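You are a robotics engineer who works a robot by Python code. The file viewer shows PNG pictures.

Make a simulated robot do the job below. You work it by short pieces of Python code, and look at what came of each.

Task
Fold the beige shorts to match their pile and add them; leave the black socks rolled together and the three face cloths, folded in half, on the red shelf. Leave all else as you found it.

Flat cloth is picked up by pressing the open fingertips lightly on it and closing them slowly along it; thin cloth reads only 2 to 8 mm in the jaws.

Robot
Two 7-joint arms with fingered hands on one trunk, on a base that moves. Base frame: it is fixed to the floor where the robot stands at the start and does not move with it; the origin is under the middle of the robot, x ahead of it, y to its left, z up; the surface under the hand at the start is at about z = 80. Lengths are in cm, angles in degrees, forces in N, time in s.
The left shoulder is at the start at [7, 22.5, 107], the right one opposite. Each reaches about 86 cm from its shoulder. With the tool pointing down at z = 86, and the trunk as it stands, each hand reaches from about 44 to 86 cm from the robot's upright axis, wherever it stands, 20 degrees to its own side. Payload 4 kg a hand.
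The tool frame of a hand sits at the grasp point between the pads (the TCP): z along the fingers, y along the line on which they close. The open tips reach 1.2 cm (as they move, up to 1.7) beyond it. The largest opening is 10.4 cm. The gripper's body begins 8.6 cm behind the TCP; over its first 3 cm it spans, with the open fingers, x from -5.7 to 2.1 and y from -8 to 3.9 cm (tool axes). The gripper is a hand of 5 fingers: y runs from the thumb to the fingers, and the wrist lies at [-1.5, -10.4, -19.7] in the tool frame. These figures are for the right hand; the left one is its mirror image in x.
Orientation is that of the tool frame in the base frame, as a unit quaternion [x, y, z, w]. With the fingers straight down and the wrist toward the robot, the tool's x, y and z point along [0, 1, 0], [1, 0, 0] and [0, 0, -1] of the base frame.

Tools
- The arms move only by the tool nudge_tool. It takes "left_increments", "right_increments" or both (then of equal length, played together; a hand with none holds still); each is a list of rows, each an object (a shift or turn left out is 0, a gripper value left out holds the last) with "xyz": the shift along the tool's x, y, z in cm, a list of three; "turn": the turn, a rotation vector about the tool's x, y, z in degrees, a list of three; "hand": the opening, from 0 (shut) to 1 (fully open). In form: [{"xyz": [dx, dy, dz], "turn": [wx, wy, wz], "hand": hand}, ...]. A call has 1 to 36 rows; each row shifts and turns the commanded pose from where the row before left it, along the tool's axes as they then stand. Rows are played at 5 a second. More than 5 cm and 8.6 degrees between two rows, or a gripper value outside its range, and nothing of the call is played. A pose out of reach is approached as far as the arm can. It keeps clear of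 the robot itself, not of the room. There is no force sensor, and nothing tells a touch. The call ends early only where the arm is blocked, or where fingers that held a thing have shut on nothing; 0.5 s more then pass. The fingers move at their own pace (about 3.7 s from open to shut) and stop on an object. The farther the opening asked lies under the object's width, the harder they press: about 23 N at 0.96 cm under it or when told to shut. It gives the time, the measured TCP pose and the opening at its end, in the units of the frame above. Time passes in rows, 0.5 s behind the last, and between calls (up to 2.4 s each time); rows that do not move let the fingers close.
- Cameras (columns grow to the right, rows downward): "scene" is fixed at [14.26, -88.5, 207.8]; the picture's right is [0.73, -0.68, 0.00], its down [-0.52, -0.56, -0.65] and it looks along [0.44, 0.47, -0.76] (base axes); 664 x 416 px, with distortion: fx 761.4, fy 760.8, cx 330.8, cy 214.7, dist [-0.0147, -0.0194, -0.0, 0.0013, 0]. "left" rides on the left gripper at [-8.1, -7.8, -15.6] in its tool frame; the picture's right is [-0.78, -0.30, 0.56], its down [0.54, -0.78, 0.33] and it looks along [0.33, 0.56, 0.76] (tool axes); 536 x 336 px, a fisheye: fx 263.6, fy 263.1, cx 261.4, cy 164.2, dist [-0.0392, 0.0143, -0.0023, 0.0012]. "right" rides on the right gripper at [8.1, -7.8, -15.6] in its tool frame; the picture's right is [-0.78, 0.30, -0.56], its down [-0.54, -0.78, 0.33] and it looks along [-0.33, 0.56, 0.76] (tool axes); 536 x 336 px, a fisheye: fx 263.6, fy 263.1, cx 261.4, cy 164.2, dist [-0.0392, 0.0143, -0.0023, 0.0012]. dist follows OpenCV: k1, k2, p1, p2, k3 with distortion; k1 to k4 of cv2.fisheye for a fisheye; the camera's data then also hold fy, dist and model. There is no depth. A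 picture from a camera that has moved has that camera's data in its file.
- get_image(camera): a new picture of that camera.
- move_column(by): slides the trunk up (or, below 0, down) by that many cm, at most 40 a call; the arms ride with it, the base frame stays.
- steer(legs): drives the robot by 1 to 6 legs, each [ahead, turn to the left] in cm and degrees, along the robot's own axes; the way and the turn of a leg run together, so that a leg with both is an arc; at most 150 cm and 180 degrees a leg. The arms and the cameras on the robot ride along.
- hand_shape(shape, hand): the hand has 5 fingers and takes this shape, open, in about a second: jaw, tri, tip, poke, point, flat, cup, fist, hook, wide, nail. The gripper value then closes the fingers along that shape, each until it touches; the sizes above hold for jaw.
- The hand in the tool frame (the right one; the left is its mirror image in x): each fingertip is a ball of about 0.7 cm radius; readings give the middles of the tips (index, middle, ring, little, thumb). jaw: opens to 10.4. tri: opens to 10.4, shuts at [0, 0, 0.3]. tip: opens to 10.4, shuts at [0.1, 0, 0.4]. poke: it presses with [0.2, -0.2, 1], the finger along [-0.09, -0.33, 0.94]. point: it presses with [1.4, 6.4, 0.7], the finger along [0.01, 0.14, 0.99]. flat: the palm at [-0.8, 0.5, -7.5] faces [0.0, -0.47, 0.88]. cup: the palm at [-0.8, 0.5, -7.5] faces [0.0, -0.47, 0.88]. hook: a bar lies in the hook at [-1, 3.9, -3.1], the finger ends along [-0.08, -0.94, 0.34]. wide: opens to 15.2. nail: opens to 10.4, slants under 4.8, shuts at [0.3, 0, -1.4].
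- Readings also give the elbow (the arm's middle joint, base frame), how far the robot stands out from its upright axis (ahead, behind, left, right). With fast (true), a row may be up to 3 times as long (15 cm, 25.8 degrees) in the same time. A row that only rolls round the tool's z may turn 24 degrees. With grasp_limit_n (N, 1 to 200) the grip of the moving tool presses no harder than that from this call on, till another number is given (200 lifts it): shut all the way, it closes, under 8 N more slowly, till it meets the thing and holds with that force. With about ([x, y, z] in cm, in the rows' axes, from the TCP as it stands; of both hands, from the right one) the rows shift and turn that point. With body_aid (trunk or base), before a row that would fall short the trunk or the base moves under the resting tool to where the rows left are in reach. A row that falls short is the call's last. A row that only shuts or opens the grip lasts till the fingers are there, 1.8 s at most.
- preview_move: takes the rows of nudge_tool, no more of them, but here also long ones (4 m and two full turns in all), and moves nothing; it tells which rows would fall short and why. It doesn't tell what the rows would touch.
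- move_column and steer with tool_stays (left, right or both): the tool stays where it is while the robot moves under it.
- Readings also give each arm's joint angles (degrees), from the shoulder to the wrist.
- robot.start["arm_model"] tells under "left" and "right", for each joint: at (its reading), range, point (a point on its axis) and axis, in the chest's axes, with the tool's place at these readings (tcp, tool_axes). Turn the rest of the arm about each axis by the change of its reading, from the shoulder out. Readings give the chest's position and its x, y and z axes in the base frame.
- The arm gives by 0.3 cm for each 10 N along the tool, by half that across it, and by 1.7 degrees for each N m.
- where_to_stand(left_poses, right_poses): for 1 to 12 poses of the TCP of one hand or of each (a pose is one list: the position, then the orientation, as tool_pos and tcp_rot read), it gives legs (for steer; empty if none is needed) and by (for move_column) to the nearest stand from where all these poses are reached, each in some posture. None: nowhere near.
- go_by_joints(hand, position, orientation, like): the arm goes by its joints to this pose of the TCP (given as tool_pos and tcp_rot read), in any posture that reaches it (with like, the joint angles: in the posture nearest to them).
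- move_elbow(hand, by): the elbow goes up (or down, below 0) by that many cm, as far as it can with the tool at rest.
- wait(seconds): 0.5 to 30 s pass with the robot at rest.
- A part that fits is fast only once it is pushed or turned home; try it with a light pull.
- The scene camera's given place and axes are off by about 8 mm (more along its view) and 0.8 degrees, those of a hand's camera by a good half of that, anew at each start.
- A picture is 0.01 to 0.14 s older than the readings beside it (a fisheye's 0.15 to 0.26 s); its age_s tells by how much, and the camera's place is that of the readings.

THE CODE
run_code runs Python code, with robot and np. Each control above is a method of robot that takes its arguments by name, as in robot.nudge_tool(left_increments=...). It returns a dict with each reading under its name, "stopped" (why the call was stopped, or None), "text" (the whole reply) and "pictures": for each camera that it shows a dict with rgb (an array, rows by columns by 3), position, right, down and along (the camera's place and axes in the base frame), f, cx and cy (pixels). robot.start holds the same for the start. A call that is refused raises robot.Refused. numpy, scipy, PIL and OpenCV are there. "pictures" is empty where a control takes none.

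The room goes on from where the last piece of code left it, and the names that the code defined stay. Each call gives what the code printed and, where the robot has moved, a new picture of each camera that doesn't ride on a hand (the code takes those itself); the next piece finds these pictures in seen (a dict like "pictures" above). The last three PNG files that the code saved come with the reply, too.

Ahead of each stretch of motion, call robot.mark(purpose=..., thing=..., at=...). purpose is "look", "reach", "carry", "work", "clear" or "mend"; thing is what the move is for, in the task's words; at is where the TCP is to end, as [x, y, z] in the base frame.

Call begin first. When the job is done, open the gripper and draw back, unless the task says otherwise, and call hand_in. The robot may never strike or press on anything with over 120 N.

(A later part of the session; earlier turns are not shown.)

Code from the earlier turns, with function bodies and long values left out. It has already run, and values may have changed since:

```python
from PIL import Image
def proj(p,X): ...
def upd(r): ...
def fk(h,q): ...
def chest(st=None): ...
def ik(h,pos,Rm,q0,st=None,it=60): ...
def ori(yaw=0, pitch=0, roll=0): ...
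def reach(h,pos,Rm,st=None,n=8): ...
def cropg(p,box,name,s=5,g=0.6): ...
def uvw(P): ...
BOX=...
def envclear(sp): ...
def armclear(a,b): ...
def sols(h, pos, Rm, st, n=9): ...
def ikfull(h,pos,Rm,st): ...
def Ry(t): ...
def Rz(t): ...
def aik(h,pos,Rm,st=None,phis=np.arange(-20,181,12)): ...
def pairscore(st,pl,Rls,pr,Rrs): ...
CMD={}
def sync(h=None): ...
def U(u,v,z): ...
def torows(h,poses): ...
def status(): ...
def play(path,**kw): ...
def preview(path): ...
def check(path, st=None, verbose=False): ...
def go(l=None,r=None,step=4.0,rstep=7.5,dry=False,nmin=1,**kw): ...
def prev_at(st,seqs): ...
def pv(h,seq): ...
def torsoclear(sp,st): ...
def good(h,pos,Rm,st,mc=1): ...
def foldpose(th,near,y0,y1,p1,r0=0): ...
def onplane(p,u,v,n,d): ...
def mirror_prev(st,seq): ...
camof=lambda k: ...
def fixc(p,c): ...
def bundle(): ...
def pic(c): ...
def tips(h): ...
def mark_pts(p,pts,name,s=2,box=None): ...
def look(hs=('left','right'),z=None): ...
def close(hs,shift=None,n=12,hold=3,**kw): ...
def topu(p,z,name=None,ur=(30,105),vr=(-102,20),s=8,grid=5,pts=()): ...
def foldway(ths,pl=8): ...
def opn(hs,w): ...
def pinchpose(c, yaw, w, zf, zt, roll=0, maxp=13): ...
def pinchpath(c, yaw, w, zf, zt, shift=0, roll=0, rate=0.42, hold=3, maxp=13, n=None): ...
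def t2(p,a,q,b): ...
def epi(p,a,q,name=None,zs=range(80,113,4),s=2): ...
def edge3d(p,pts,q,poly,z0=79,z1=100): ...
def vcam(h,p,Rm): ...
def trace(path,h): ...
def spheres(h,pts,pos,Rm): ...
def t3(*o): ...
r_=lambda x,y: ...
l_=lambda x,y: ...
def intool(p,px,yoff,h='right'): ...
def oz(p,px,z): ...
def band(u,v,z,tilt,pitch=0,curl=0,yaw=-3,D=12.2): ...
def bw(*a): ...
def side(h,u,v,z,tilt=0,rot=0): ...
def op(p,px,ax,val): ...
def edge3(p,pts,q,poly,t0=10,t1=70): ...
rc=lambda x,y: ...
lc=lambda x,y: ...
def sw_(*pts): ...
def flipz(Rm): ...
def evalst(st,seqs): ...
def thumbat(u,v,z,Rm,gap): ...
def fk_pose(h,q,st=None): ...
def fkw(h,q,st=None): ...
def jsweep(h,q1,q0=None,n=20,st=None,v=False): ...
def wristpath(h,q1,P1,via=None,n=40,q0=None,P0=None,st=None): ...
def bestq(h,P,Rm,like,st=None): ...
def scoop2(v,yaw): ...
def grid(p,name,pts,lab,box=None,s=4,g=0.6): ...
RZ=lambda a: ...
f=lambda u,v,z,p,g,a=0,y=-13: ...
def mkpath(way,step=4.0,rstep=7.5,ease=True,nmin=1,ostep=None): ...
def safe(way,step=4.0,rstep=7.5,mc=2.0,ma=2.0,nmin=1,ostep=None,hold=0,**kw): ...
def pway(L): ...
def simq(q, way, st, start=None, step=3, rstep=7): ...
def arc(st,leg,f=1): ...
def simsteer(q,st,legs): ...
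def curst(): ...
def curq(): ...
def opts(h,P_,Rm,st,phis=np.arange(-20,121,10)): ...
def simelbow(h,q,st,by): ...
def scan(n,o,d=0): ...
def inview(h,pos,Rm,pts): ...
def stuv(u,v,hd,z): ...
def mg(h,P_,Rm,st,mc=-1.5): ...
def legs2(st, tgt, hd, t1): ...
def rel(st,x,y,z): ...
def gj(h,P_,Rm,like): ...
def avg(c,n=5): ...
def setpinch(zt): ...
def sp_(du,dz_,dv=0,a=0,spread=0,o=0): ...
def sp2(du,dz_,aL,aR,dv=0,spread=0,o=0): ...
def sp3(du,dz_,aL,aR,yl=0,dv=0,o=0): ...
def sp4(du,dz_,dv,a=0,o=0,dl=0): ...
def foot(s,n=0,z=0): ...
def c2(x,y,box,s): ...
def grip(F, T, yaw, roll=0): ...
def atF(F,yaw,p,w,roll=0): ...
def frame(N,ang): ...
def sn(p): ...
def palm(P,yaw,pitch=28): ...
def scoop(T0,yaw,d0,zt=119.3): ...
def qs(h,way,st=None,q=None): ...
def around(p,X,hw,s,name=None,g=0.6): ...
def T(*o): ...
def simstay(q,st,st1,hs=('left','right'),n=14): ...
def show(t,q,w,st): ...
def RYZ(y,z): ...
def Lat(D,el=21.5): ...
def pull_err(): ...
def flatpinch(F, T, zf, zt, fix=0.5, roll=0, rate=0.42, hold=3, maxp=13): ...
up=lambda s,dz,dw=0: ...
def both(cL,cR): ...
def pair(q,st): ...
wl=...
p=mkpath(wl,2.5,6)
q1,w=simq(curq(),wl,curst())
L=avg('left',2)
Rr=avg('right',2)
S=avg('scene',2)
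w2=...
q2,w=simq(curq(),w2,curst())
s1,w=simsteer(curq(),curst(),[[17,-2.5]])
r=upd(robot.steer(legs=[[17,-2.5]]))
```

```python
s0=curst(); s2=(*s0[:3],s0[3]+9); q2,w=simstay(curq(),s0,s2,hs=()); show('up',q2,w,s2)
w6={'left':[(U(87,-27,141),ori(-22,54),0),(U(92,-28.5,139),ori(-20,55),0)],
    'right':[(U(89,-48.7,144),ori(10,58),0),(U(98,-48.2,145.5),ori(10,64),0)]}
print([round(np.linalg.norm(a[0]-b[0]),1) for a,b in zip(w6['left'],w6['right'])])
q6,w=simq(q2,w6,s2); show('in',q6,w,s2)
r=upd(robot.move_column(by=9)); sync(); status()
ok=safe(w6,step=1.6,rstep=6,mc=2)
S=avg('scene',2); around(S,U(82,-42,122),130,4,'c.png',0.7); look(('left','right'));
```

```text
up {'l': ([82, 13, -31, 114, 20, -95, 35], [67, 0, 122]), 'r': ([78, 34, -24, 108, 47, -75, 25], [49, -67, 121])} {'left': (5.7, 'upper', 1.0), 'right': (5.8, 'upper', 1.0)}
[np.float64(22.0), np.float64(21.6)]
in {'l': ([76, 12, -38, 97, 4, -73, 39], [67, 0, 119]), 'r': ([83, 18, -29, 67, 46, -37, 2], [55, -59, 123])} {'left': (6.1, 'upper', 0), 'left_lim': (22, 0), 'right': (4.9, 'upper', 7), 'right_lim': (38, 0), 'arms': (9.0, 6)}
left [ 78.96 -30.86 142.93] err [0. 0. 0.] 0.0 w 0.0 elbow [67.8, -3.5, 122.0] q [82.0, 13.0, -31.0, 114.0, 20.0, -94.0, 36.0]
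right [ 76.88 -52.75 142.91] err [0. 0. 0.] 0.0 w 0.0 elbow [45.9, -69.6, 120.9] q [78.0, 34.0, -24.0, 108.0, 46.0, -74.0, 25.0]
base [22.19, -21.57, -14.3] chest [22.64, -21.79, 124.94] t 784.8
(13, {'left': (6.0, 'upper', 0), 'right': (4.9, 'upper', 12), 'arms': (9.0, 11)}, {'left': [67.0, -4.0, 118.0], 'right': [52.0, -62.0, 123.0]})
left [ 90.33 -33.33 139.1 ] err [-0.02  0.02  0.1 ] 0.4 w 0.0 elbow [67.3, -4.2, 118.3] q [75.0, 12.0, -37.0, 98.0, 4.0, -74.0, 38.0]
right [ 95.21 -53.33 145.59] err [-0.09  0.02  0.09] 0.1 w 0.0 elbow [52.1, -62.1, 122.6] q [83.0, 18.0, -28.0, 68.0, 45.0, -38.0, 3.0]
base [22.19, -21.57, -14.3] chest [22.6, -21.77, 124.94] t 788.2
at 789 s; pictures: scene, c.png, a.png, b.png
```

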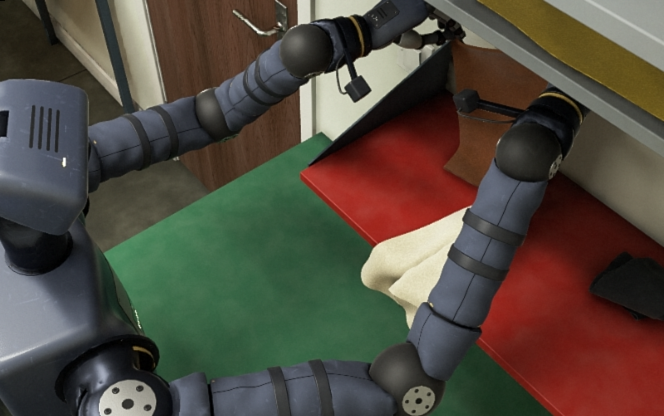

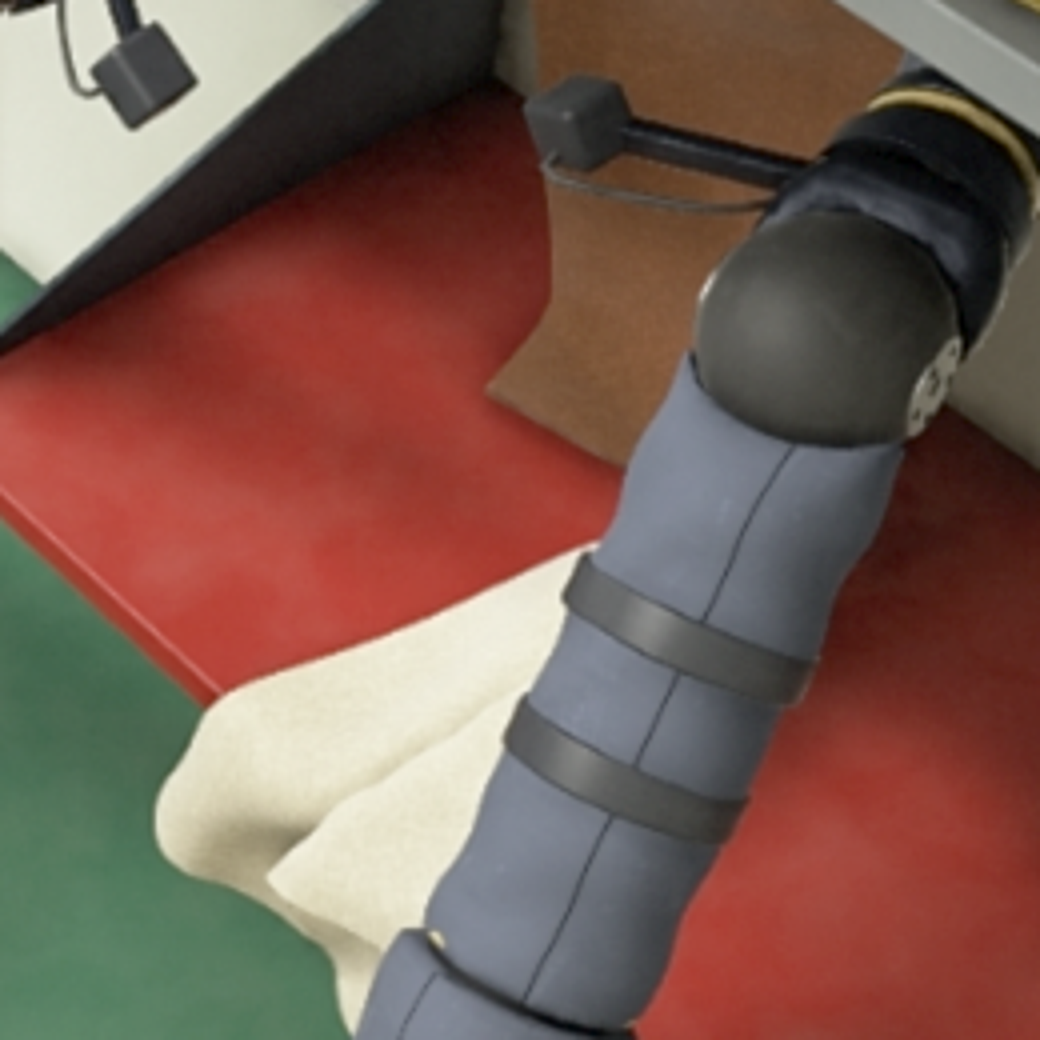

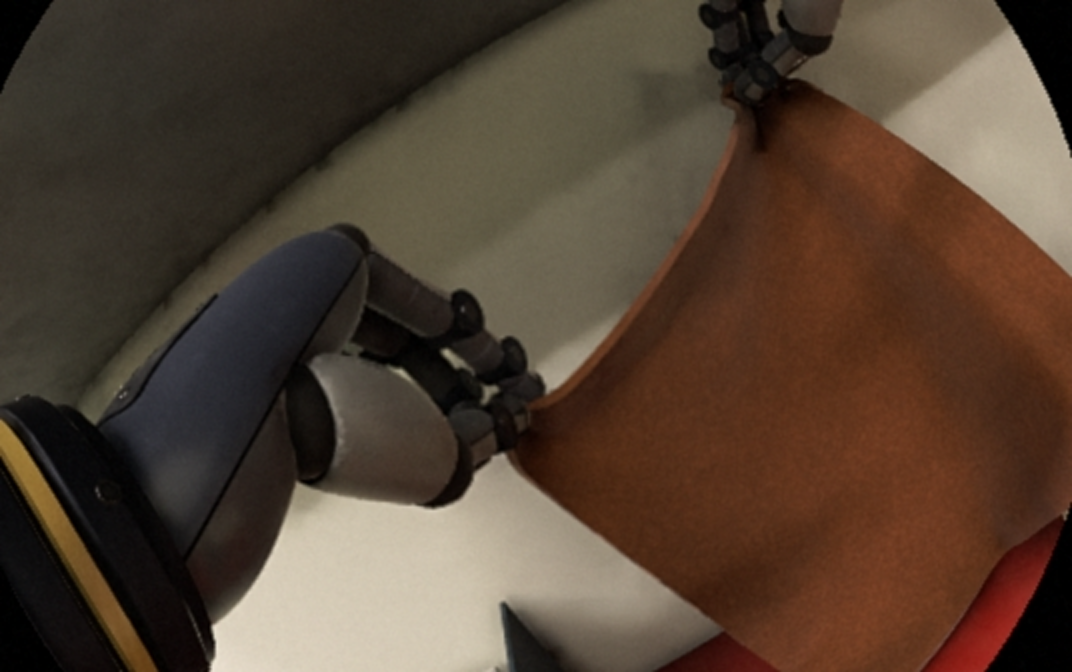

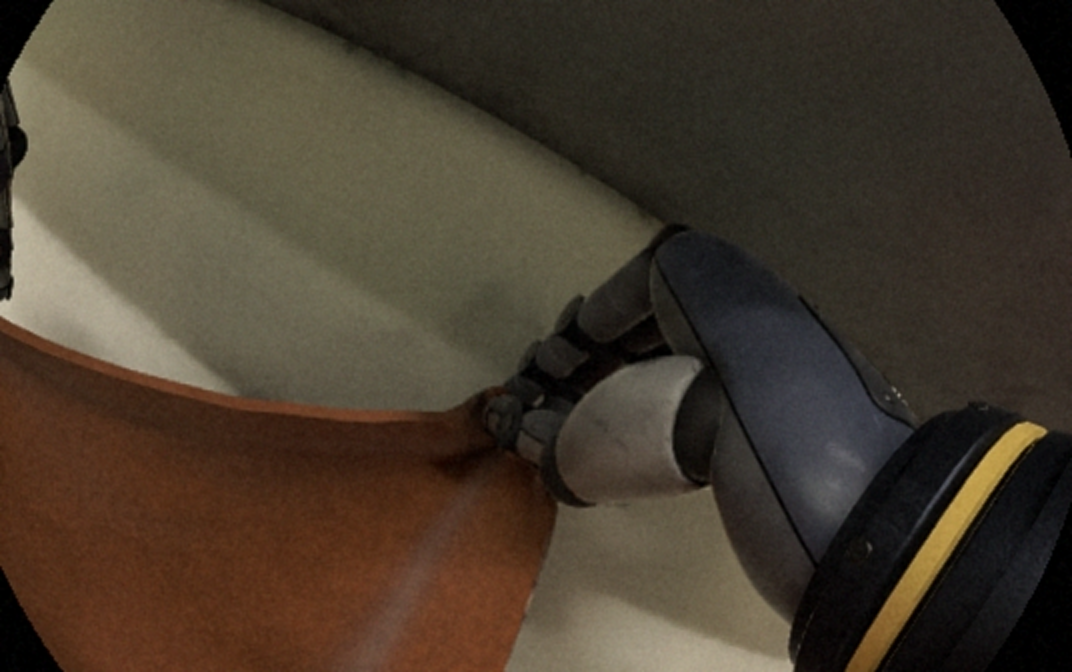

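```python
import inspect
print(status())
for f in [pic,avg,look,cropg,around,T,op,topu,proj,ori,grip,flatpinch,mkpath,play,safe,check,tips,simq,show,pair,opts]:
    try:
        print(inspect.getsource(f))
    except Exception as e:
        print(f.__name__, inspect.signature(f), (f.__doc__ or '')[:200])
```

```text
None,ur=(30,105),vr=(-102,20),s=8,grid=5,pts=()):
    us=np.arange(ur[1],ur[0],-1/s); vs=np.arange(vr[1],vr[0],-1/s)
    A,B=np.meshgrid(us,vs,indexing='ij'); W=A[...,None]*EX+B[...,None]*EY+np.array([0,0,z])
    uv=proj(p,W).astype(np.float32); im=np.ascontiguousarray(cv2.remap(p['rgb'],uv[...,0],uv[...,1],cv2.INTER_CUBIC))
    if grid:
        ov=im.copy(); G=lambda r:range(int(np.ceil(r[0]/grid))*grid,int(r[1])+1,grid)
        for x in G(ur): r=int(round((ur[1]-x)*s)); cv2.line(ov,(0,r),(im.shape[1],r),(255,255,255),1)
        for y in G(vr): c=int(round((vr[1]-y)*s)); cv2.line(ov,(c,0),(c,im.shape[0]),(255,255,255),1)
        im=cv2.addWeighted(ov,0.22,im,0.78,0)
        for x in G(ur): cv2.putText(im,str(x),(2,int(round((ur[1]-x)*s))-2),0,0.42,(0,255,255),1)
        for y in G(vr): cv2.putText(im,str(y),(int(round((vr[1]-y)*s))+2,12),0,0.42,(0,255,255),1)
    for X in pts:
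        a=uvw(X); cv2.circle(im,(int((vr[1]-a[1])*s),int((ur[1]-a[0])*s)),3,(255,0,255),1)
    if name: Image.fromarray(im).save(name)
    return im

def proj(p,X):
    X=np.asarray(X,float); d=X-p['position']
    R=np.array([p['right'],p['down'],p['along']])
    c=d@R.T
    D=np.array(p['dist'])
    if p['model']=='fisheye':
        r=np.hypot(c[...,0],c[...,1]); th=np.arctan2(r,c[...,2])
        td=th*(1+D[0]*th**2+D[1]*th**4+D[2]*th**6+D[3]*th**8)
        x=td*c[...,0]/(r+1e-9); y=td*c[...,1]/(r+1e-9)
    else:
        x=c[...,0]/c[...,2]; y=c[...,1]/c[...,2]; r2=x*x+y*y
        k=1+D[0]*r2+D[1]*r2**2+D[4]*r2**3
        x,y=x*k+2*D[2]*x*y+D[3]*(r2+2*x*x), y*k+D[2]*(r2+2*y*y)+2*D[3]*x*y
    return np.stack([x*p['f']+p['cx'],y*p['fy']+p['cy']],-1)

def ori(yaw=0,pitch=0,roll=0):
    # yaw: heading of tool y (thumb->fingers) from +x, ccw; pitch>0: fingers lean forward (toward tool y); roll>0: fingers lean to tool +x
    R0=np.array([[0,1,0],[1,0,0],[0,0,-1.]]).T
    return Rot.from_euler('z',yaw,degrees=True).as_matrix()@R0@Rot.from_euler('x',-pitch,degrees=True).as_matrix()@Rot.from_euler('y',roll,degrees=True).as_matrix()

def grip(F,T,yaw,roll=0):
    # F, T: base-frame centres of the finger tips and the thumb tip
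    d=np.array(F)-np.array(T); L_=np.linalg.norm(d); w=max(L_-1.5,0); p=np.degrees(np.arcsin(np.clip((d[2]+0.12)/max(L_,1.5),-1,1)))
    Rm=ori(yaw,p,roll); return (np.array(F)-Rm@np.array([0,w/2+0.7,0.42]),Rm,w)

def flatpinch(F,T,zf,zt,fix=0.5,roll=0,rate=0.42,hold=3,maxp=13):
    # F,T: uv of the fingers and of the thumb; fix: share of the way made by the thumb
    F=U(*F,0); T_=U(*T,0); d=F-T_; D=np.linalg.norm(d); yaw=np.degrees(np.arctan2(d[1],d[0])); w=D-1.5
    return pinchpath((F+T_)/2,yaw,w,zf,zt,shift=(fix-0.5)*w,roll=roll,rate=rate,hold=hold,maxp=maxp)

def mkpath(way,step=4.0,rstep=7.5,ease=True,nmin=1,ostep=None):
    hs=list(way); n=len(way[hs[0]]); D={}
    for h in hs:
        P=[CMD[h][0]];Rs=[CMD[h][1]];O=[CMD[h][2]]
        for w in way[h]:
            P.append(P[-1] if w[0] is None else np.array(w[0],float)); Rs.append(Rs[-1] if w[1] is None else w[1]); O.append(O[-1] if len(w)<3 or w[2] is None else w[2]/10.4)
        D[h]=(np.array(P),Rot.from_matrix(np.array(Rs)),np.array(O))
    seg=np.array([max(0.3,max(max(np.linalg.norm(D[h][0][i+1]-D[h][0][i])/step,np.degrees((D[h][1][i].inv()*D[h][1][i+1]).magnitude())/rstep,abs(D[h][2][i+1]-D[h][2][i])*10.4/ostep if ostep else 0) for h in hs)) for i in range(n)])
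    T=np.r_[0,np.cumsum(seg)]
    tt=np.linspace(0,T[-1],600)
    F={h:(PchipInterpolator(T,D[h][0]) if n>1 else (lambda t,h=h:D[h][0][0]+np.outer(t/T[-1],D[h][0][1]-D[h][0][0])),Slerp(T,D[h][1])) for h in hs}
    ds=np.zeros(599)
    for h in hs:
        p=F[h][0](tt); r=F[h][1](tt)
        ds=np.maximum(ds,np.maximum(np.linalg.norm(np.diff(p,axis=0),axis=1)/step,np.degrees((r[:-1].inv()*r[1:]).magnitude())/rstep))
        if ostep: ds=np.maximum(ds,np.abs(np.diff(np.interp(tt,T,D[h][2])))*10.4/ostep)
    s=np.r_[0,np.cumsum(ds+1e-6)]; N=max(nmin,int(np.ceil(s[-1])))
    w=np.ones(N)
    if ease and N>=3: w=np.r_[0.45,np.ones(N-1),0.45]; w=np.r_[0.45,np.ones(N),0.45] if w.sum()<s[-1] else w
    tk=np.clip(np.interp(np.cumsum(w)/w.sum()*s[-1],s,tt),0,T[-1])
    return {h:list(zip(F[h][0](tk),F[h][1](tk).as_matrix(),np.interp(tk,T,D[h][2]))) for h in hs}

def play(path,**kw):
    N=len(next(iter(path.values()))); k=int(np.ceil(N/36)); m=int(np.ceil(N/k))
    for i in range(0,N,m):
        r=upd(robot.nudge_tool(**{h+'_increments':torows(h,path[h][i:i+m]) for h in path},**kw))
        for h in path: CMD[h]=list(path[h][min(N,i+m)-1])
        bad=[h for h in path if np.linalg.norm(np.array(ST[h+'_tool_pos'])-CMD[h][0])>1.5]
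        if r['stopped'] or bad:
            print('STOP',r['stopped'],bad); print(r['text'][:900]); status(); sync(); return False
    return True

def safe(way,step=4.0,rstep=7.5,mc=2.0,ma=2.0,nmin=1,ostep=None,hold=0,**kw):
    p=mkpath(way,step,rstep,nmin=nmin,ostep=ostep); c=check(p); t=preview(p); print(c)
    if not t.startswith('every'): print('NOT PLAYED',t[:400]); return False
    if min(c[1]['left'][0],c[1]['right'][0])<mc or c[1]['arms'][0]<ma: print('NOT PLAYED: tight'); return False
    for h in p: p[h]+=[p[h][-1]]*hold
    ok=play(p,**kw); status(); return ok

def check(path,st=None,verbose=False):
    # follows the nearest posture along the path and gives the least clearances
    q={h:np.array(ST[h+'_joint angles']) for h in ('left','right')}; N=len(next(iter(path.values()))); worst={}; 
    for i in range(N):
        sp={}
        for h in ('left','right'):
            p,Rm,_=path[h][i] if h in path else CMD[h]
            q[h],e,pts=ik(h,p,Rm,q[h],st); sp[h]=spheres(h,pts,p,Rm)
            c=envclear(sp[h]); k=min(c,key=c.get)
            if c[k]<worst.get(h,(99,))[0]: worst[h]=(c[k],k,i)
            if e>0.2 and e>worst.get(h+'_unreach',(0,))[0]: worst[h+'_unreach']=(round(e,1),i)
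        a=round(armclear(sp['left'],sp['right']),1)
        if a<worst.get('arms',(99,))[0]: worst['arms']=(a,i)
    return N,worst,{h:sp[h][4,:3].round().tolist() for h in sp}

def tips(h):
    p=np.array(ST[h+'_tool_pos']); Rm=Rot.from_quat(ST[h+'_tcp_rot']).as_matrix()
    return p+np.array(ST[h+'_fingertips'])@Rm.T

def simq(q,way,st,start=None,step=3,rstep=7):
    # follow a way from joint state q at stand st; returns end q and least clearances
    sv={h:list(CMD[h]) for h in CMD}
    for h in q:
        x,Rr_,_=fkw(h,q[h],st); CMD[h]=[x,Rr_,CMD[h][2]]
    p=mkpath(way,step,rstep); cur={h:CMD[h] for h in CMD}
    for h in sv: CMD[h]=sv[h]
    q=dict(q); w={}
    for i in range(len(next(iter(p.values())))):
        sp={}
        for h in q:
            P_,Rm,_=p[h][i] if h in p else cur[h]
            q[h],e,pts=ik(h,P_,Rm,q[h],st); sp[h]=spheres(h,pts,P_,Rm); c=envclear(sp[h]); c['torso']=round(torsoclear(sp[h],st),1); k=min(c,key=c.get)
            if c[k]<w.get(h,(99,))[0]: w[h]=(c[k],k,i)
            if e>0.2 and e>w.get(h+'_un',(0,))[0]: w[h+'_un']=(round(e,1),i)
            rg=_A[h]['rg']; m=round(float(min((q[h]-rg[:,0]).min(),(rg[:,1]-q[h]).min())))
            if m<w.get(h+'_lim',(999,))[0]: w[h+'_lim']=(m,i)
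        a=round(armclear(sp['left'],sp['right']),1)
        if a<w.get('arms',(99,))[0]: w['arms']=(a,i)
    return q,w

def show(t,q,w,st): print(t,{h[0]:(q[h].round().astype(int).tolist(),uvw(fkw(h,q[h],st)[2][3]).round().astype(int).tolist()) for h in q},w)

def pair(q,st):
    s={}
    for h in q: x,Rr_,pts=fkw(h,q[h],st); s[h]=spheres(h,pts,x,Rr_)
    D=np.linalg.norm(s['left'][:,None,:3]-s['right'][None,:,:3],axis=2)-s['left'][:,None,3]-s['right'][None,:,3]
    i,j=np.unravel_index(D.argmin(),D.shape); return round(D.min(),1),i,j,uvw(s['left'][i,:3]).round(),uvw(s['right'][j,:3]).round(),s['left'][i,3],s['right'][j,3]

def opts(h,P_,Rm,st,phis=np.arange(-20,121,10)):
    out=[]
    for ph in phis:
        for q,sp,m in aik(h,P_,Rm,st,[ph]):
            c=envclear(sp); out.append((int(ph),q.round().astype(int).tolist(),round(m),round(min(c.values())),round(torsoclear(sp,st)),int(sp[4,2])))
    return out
at 789 s; pictures: none, as the robot has not moved
```

```python
status()
S=avg('scene',6); Lp=avg('left',4); Rp=avg('right',4)
cropg(S,(380,60,620,280),'s.png',4,20)
Image.fromarray(Lp['rgb']).resize((1072,672),Image.BICUBIC).save('l.png')
Image.fromarray(Rp['rgb']).resize((1072,672),Image.BICUBIC).save('r.png')
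```

```text
left [ 90.33 -33.33 139.1 ] err [-0.02  0.02  0.1 ] 0.4 w 0.0 elbow [67.3, -4.2, 118.3] q [75.0, 12.0, -37.0, 98.0, 4.0, -74.0, 38.0]
right [ 95.21 -53.33 145.59] err [-0.09  0.02  0.09] 0.1 w 0.0 elbow [52.1, -62.1, 122.6] q [83.0, 18.0, -28.0, 68.0, 45.0, -38.0, 3.0]
base [22.19, -21.57, -14.3] chest [22.6, -21.77, 124.94] t 788.2
at 789 s; pictures: s.png, l.png, r.png
```

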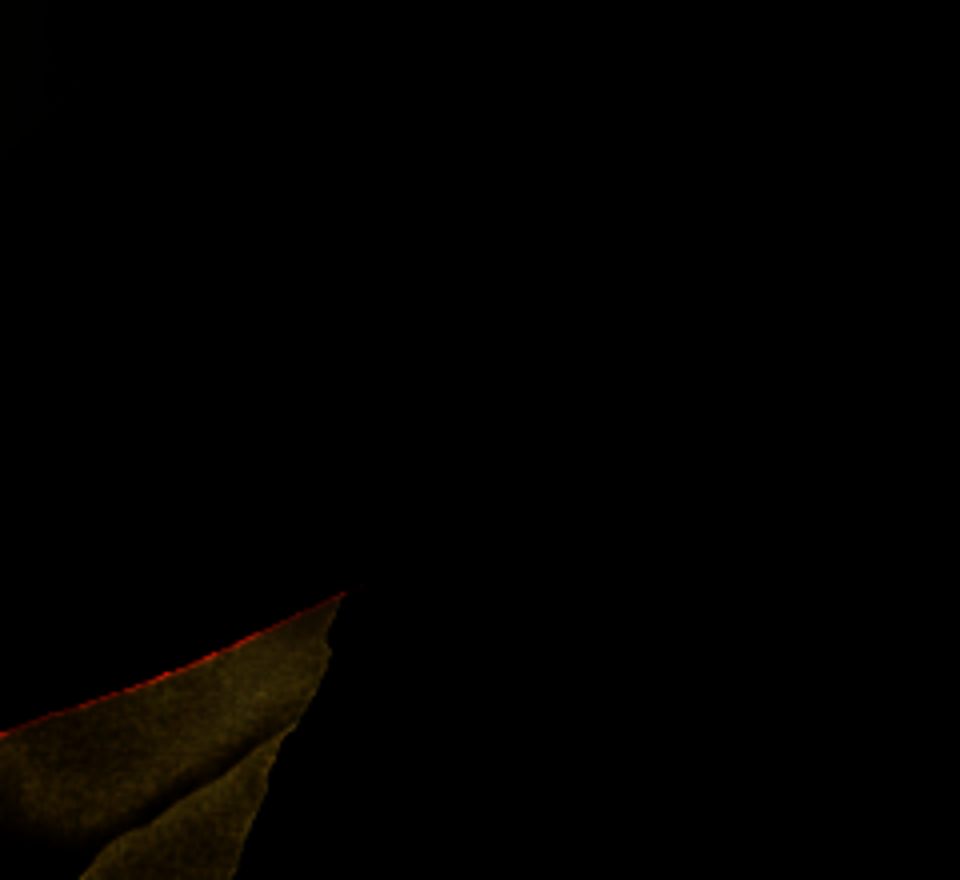

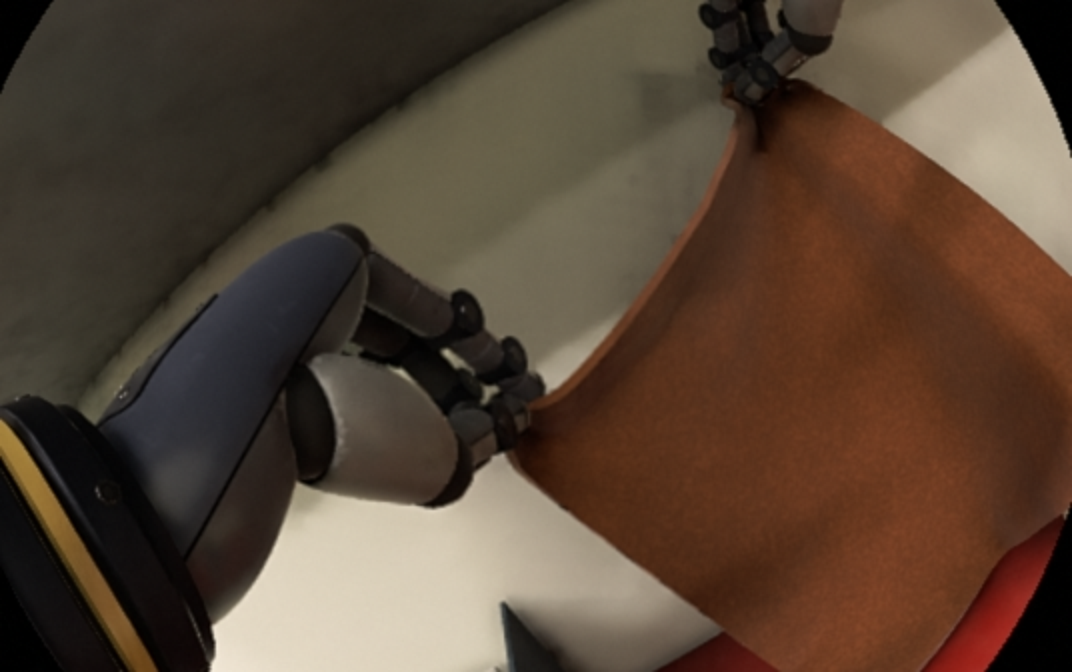

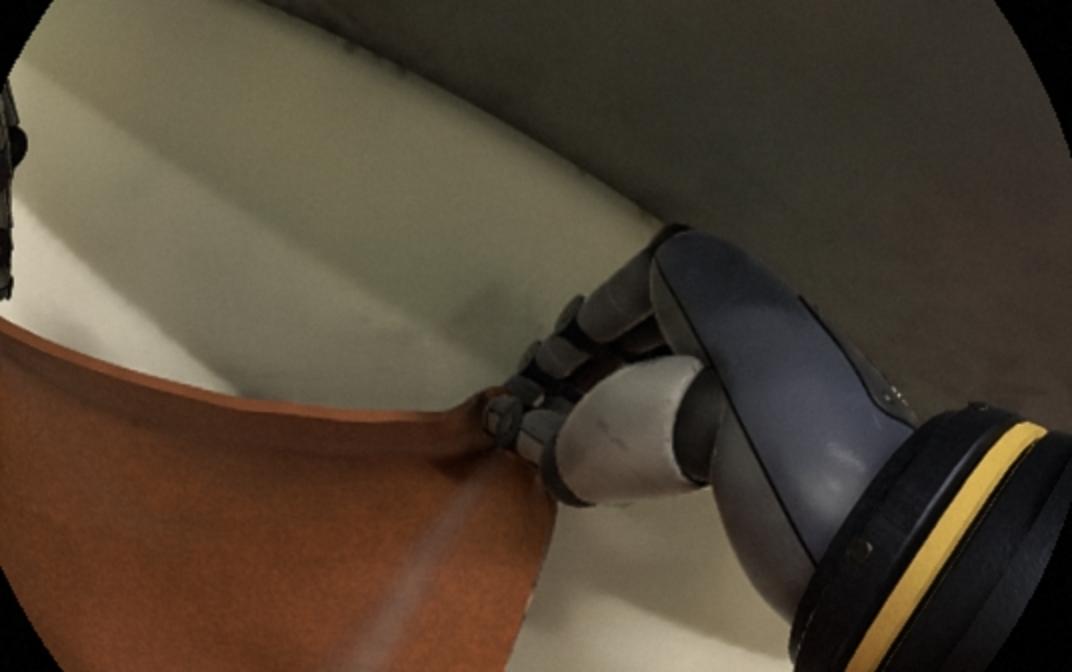

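```python
cropg(S,(380,60,620,280),'s.png',4,0.7)
Image.fromarray(S['rgb']).resize((1328,832),Image.BICUBIC).save('f.png')
topu(S,117.3,'t.png',(60,105),(-100,-15),12)
```

```text
at 789 s; pictures: s.png, f.png, t.png
```

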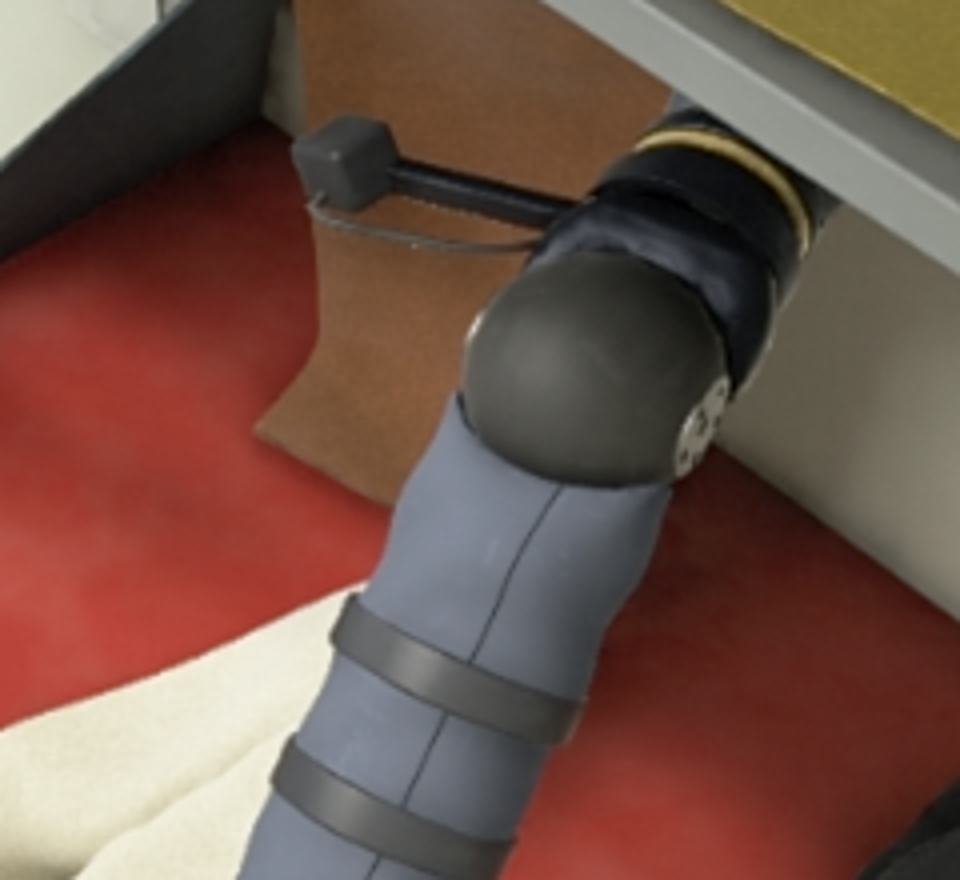

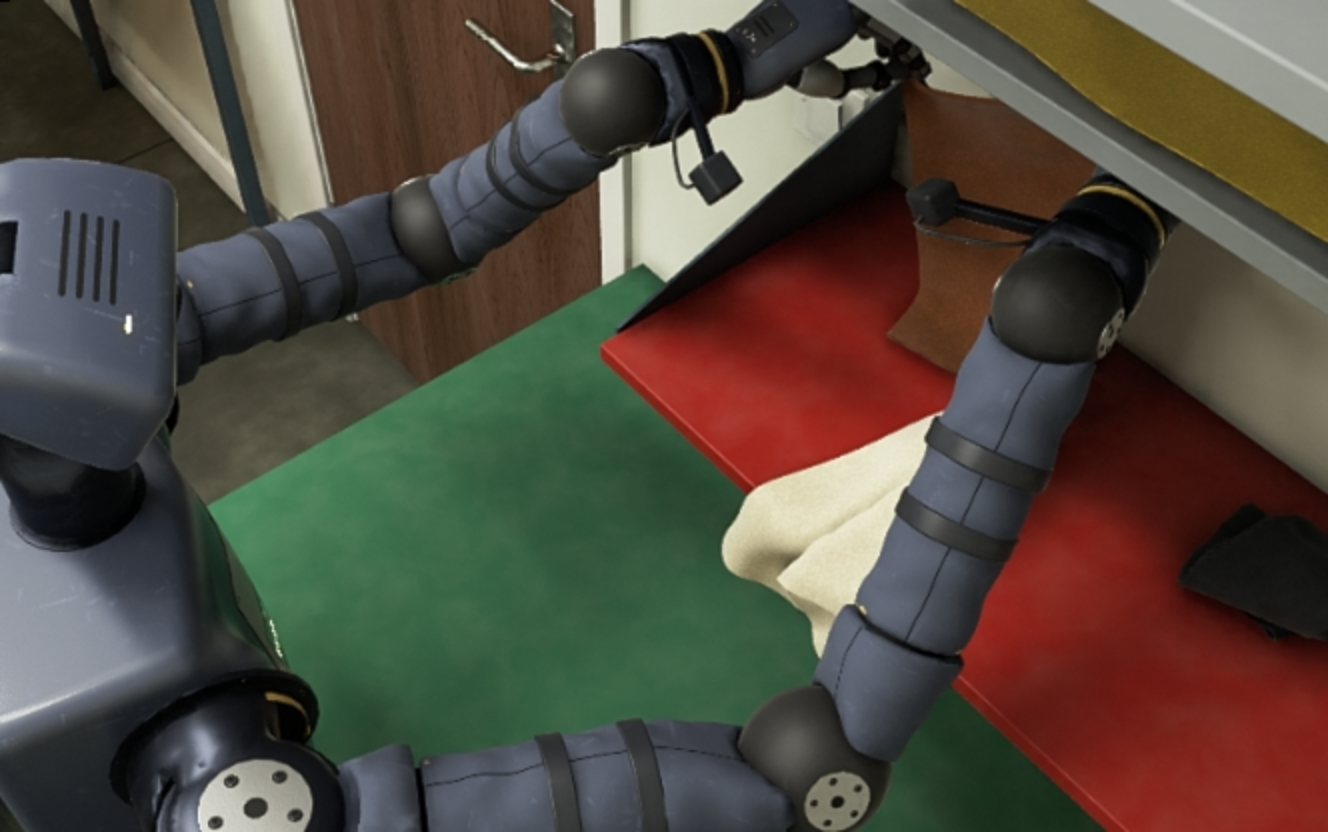

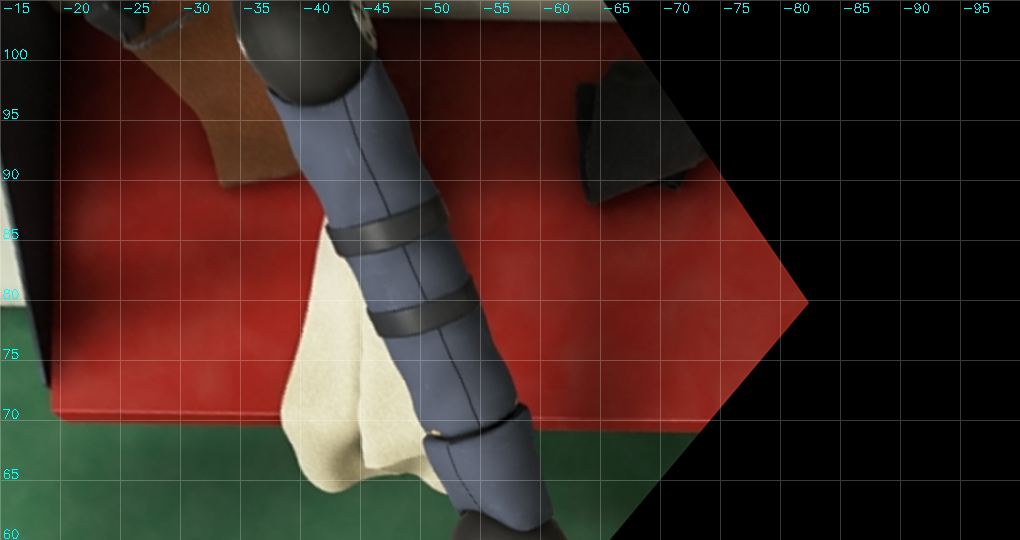

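```python
for P in [(89.6,-33.4,117.3),(90,-50,118),(95,-50,118),(85,-50,118),(95,-45,118)]:
    print(P,(proj(Lp,U(*P))*2).round(),(proj(Rp,U(*P))*2).round(),(proj(S,U(*P))*2).round())
print(uvw(Lp['position']),uvw(Rp['position']))
print(BOX)
cropg(Lp,(380,180,536,336),'l.png',6,0.6)
```

```text
(89.6, -33.4, 117.3) [856. 722.] [-67. 769.] [886. 334.]
(90, -50, 118) [1067.  490.] [260. 963.] [1046.  445.]
(95, -50, 118) [1009.  471.] [277. 888.] [1089.  414.]
(85, -50, 118) [1134.  511.] [ 241. 1055.] [1002.  478.]
(95, -45, 118) [961. 527.] [184. 845.] [1040.  377.]
[ 73.58244737 -31.36717641 140.95837688] [ 78.97992582 -44.50796351 145.6781818 ]
{'table': ([33.9, -101, 77.6], [104, 17, 80]), 'red': ([70.5, -101, 114.8], [104, -18.5, 117]), 'upper': ([70.5, -101, 158], [104, -18.5, 161]), 'back': ([104, -200, 0], [200, 200, 300]), 'side': ([-200, -200, 0], [200, -100.5, 300]), 'sideshelf': ([-90, -101, 125.5], [21.5, -64, 200]), 'trolley': ([-90, -101, 0], [-29, -50, 100]), 'leg': ([36, 10.5, 0], [41, 15.5, 78]), 'socks': ([87, -76, 117], [98, -63, 122.5])}
at 789 s; pictures: l.png
```

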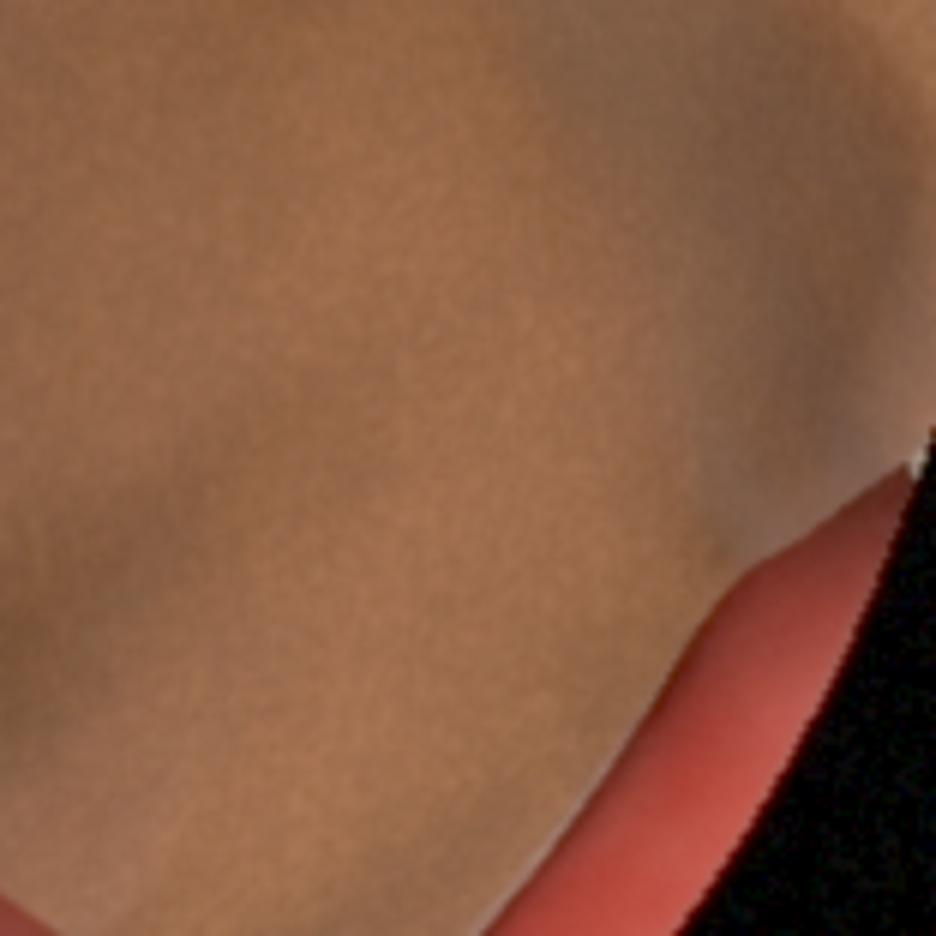

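```python
st=curst(); q=curq()
w1={'left':[(U(86,-36,145),ori(-24,58),None)],'right':[(U(83,-57.5,145.8),ori(4,64),None)]}
q1,w=simq(q,w1,st); show('1',q1,w,st)
w2={'left':[(U(85,-27.5,145),ori(-24,56),None)],'right':[(U(86,-49.5,143),ori(6,58),None)]}
q2,w=simq(q1,w2,st); show('2',q2,w,st)
w3={'left':[(U(92,-27.5,139),ori(-20,52),None),(U(97,-27.5,131),ori(-20,48),None)],'right':[(U(94,-49.5,138),ori(8,52),None),(U(99,-49.5,131),ori(10,48),None)]}
q3,w=simq(q2,w3,st); show('3',q3,w,st)
w4={'left':[(U(92,-27.5,125),ori(-20,43),None),(U(85,-28,119.5),ori(-20,40),None)],'right':[(U(94,-50,125),ori(10,43),None),(U(87,-51,119.5),ori(10,40),None)]}
q4,w=simq(q3,w4,st); show('4',q4,w,st)
for ww in (w1,w2):
    for h in ww: print(h,inview(h,ww[h][0][0],ww[h][0][1],[U(87,-54,118),U(85,-29,117.5)]))
```

```text
1 {'l': ([84, 1, -40, 94, 1, -78, 40], [67, -7, 123]), 'r': ([71, 38, -18, 100, 46, -53, 15], [47, -68, 118])} {'left': (4.9, 'upper', 6), 'left_lim': (24, 6), 'right': (4.6, 'upper', 3), 'right_lim': (42, 0), 'arms': (7.9, 3)}
2 {'l': ([81, 11, -33, 105, 11, -84, 35], [67, -1, 122]), 'r': ([74, 30, -25, 99, 38, -59, 21], [51, -65, 119])} {'left': (4.8, 'upper', 2), 'left_lim': (25, 0), 'right': (4.8, 'upper', 0), 'right_lim': (44, 0), 'arms': (8.6, 0)}
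3 {'l': ([70, 13, -37, 90, 6, -67, 36], [66, 0, 115]), 'r': ([74, 21, -32, 69, 48, -43, 1], [54, -60, 118])} {'left': (5.3, 'upper', 0), 'left_lim': (32, 0), 'right': (4.5, 'back', 7), 'right_lim': (44, 7), 'arms': (8.9, 3)}
4 {'l': ([54, 15, -42, 115, -1, -85, 43], [62, 2, 107]), 'r': ([52, 37, -29, 101, 45, -52, 14], [44, -67, 110])} {'left': (2.5, 'red', 6), 'left_lim': (29, 6), 'right': (2.5, 'red', 6), 'right_lim': (43, 6), 'arms': (9.4, 0)}
left [[1009, 589], [691, 871]]
right [[201, 769], [-129, 531]]
left [[1056, 486], [817, 774]]
right [[340, 802], [-47, 578]]
at 789 s; pictures: none, as the robot has not moved
```

```python
robot.mark(purpose='work',thing='brown face cloth',at=U(83,-57.5,145.8).round(1).tolist())
safe(w1,step=2.5,rstep=6,hold=2)
S=avg('scene',6); Lp=avg('left',4); Rp=avg('right',4)
Image.fromarray(S['rgb']).resize((1328,832),Image.BICUBIC).save('f.png')
Image.fromarray(Lp['rgb']).resize((1072,672),Image.BICUBIC).save('l.png')
topu(S,117.3,'t.png',(60,105),(-85,-15),12)
```

```text
(9, {'left': (4.9, 'upper', 8), 'right': (4.6, 'upper', 6), 'arms': (7.9, 4)}, {'left': [67.0, -10.0, 123.0], 'right': [43.0, -71.0, 118.0]})
left [ 83.95 -40.53 145.12] err [-0.01 -0.01  0.12] 0.3 w 0.0 elbow [67.4, -8.0, 125.0] q [88.0, 6.0, -46.0, 95.0, 5.0, -79.0, 46.0]
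right [ 79.75 -61.86 145.85] err [-0.07 -0.03  0.05] 0.4 w 0.0 elbow [43.4, -71.0, 118.1] q [71.0, 38.0, -17.0, 101.0, 46.0, -54.0, 15.0]
base [22.19, -21.57, -14.3] chest [22.6, -21.81, 124.92] t 791.9
at 793 s; pictures: scene, f.png, l.png, t.png
```

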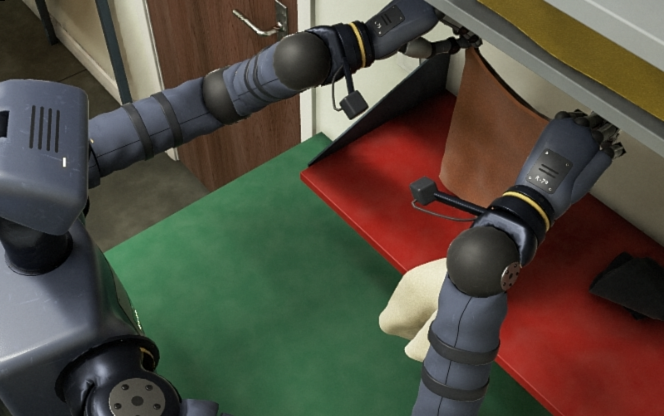

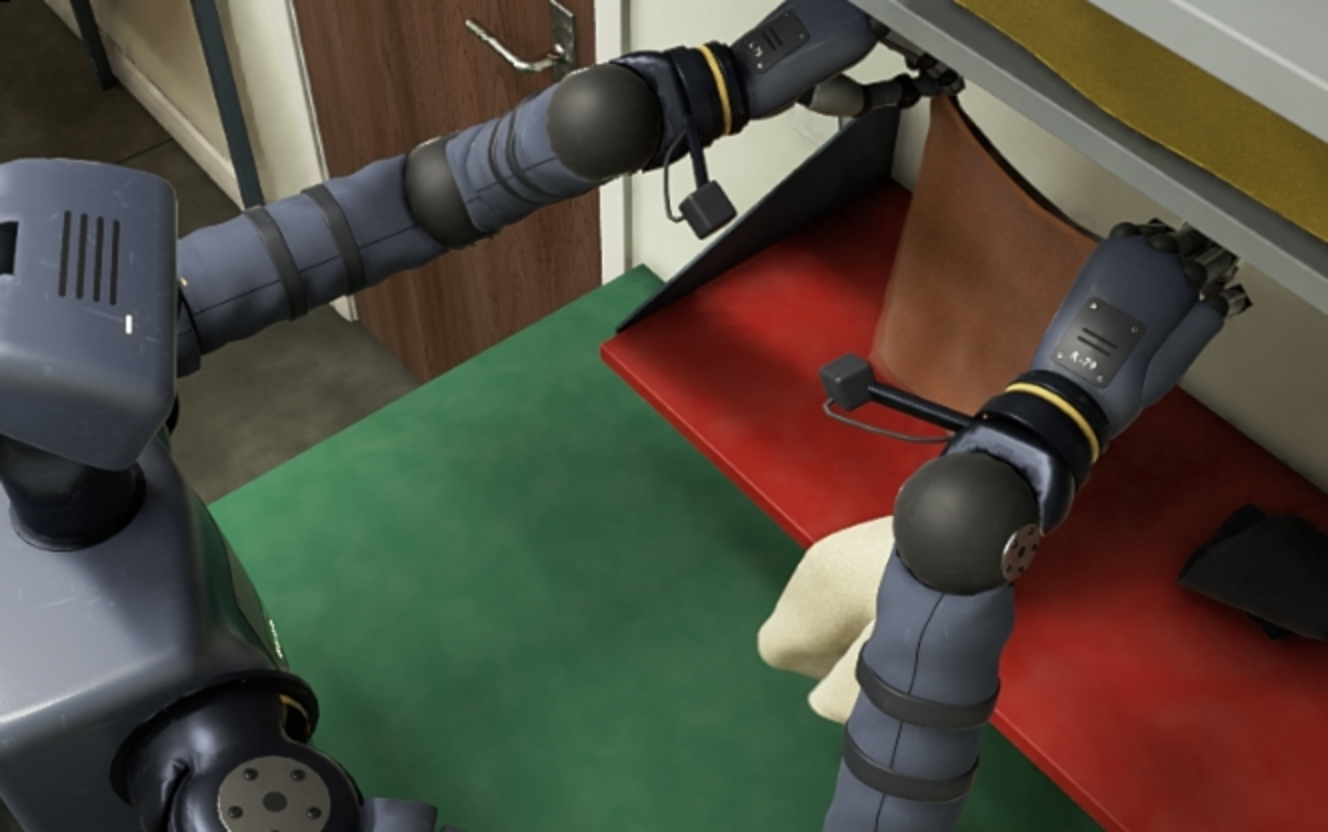

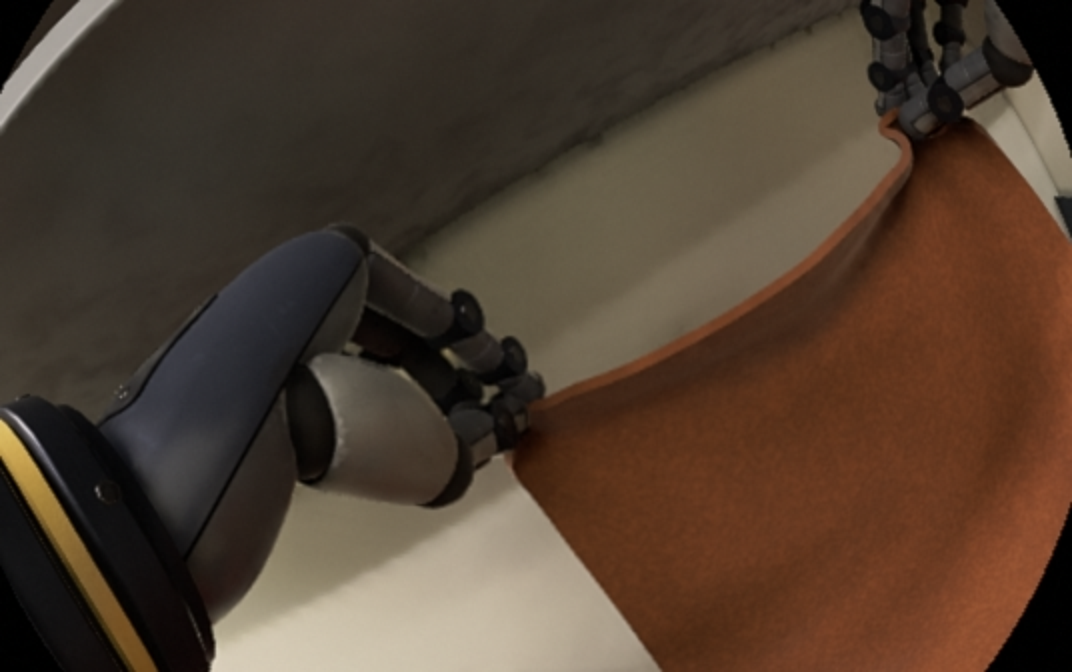

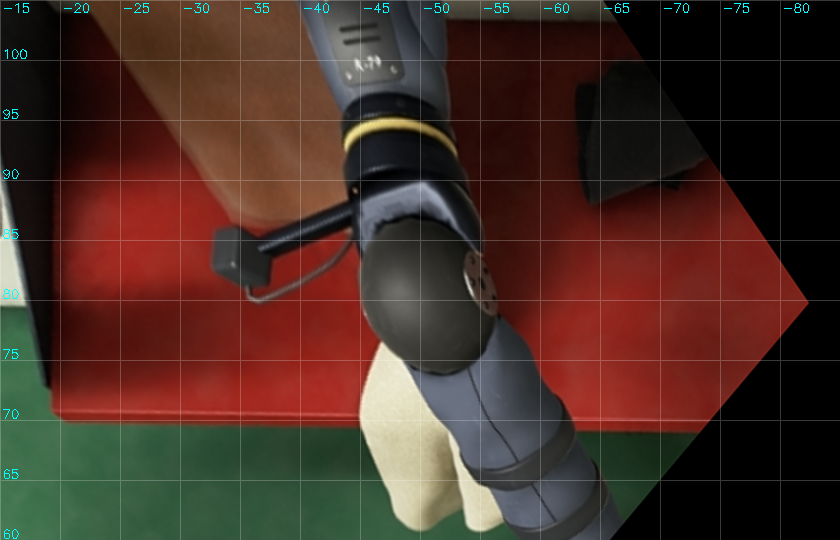

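```python
w2={'left':[(U(85.5,-32,147.3),ori(-24,62),None),(U(85.5,-27.3,147.3),ori(-24,62),None)],'right':[(U(84.5,-53,144),ori(5,61),None),(U(86,-48.7,143),ori(6,58),None)]}
robot.mark(purpose='work',thing='brown face cloth',at=U(85.5,-27.3,147.3).round(1).tolist())
safe(w2,step=2.2,rstep=6,hold=2)
S=avg('scene',6); Lp=avg('left',4); Rp=avg('right',4)
cropg(S,(380,60,620,300),'s.png',4,0.7)
Image.fromarray(Rp['rgb']).resize((1072,672),Image.BICUBIC).save('r.png')
topu(S,117.3,'t.png',(60,105),(-85,-15),12)
```

```text
(6, {'left': (2.9, 'upper', 2), 'right': (4.9, 'upper', 0), 'arms': (8.5, 0)}, {'left': [68.0, -1.0, 124.0], 'right': [48.0, -67.0, 119.0]})
left [ 83.91 -31.76 147.39] err [-0.02  0.05  0.09] 0.2 w 0.0 elbow [68.0, -0.7, 124.6] q [87.0, 18.0, -41.0, 106.0, 12.0, -78.0, 44.0]
right [ 83.24 -53.12 143.1 ] err [-0.05  0.09  0.1 ] 0.2 w 0.0 elbow [47.8, -67.1, 118.6] q [74.0, 29.0, -25.0, 101.0, 37.0, -60.0, 22.0]
base [22.19, -21.57, -14.3] chest [22.62, -21.74, 124.89] t 795.2
at 797 s; pictures: scene, s.png, r.png, t.png
```

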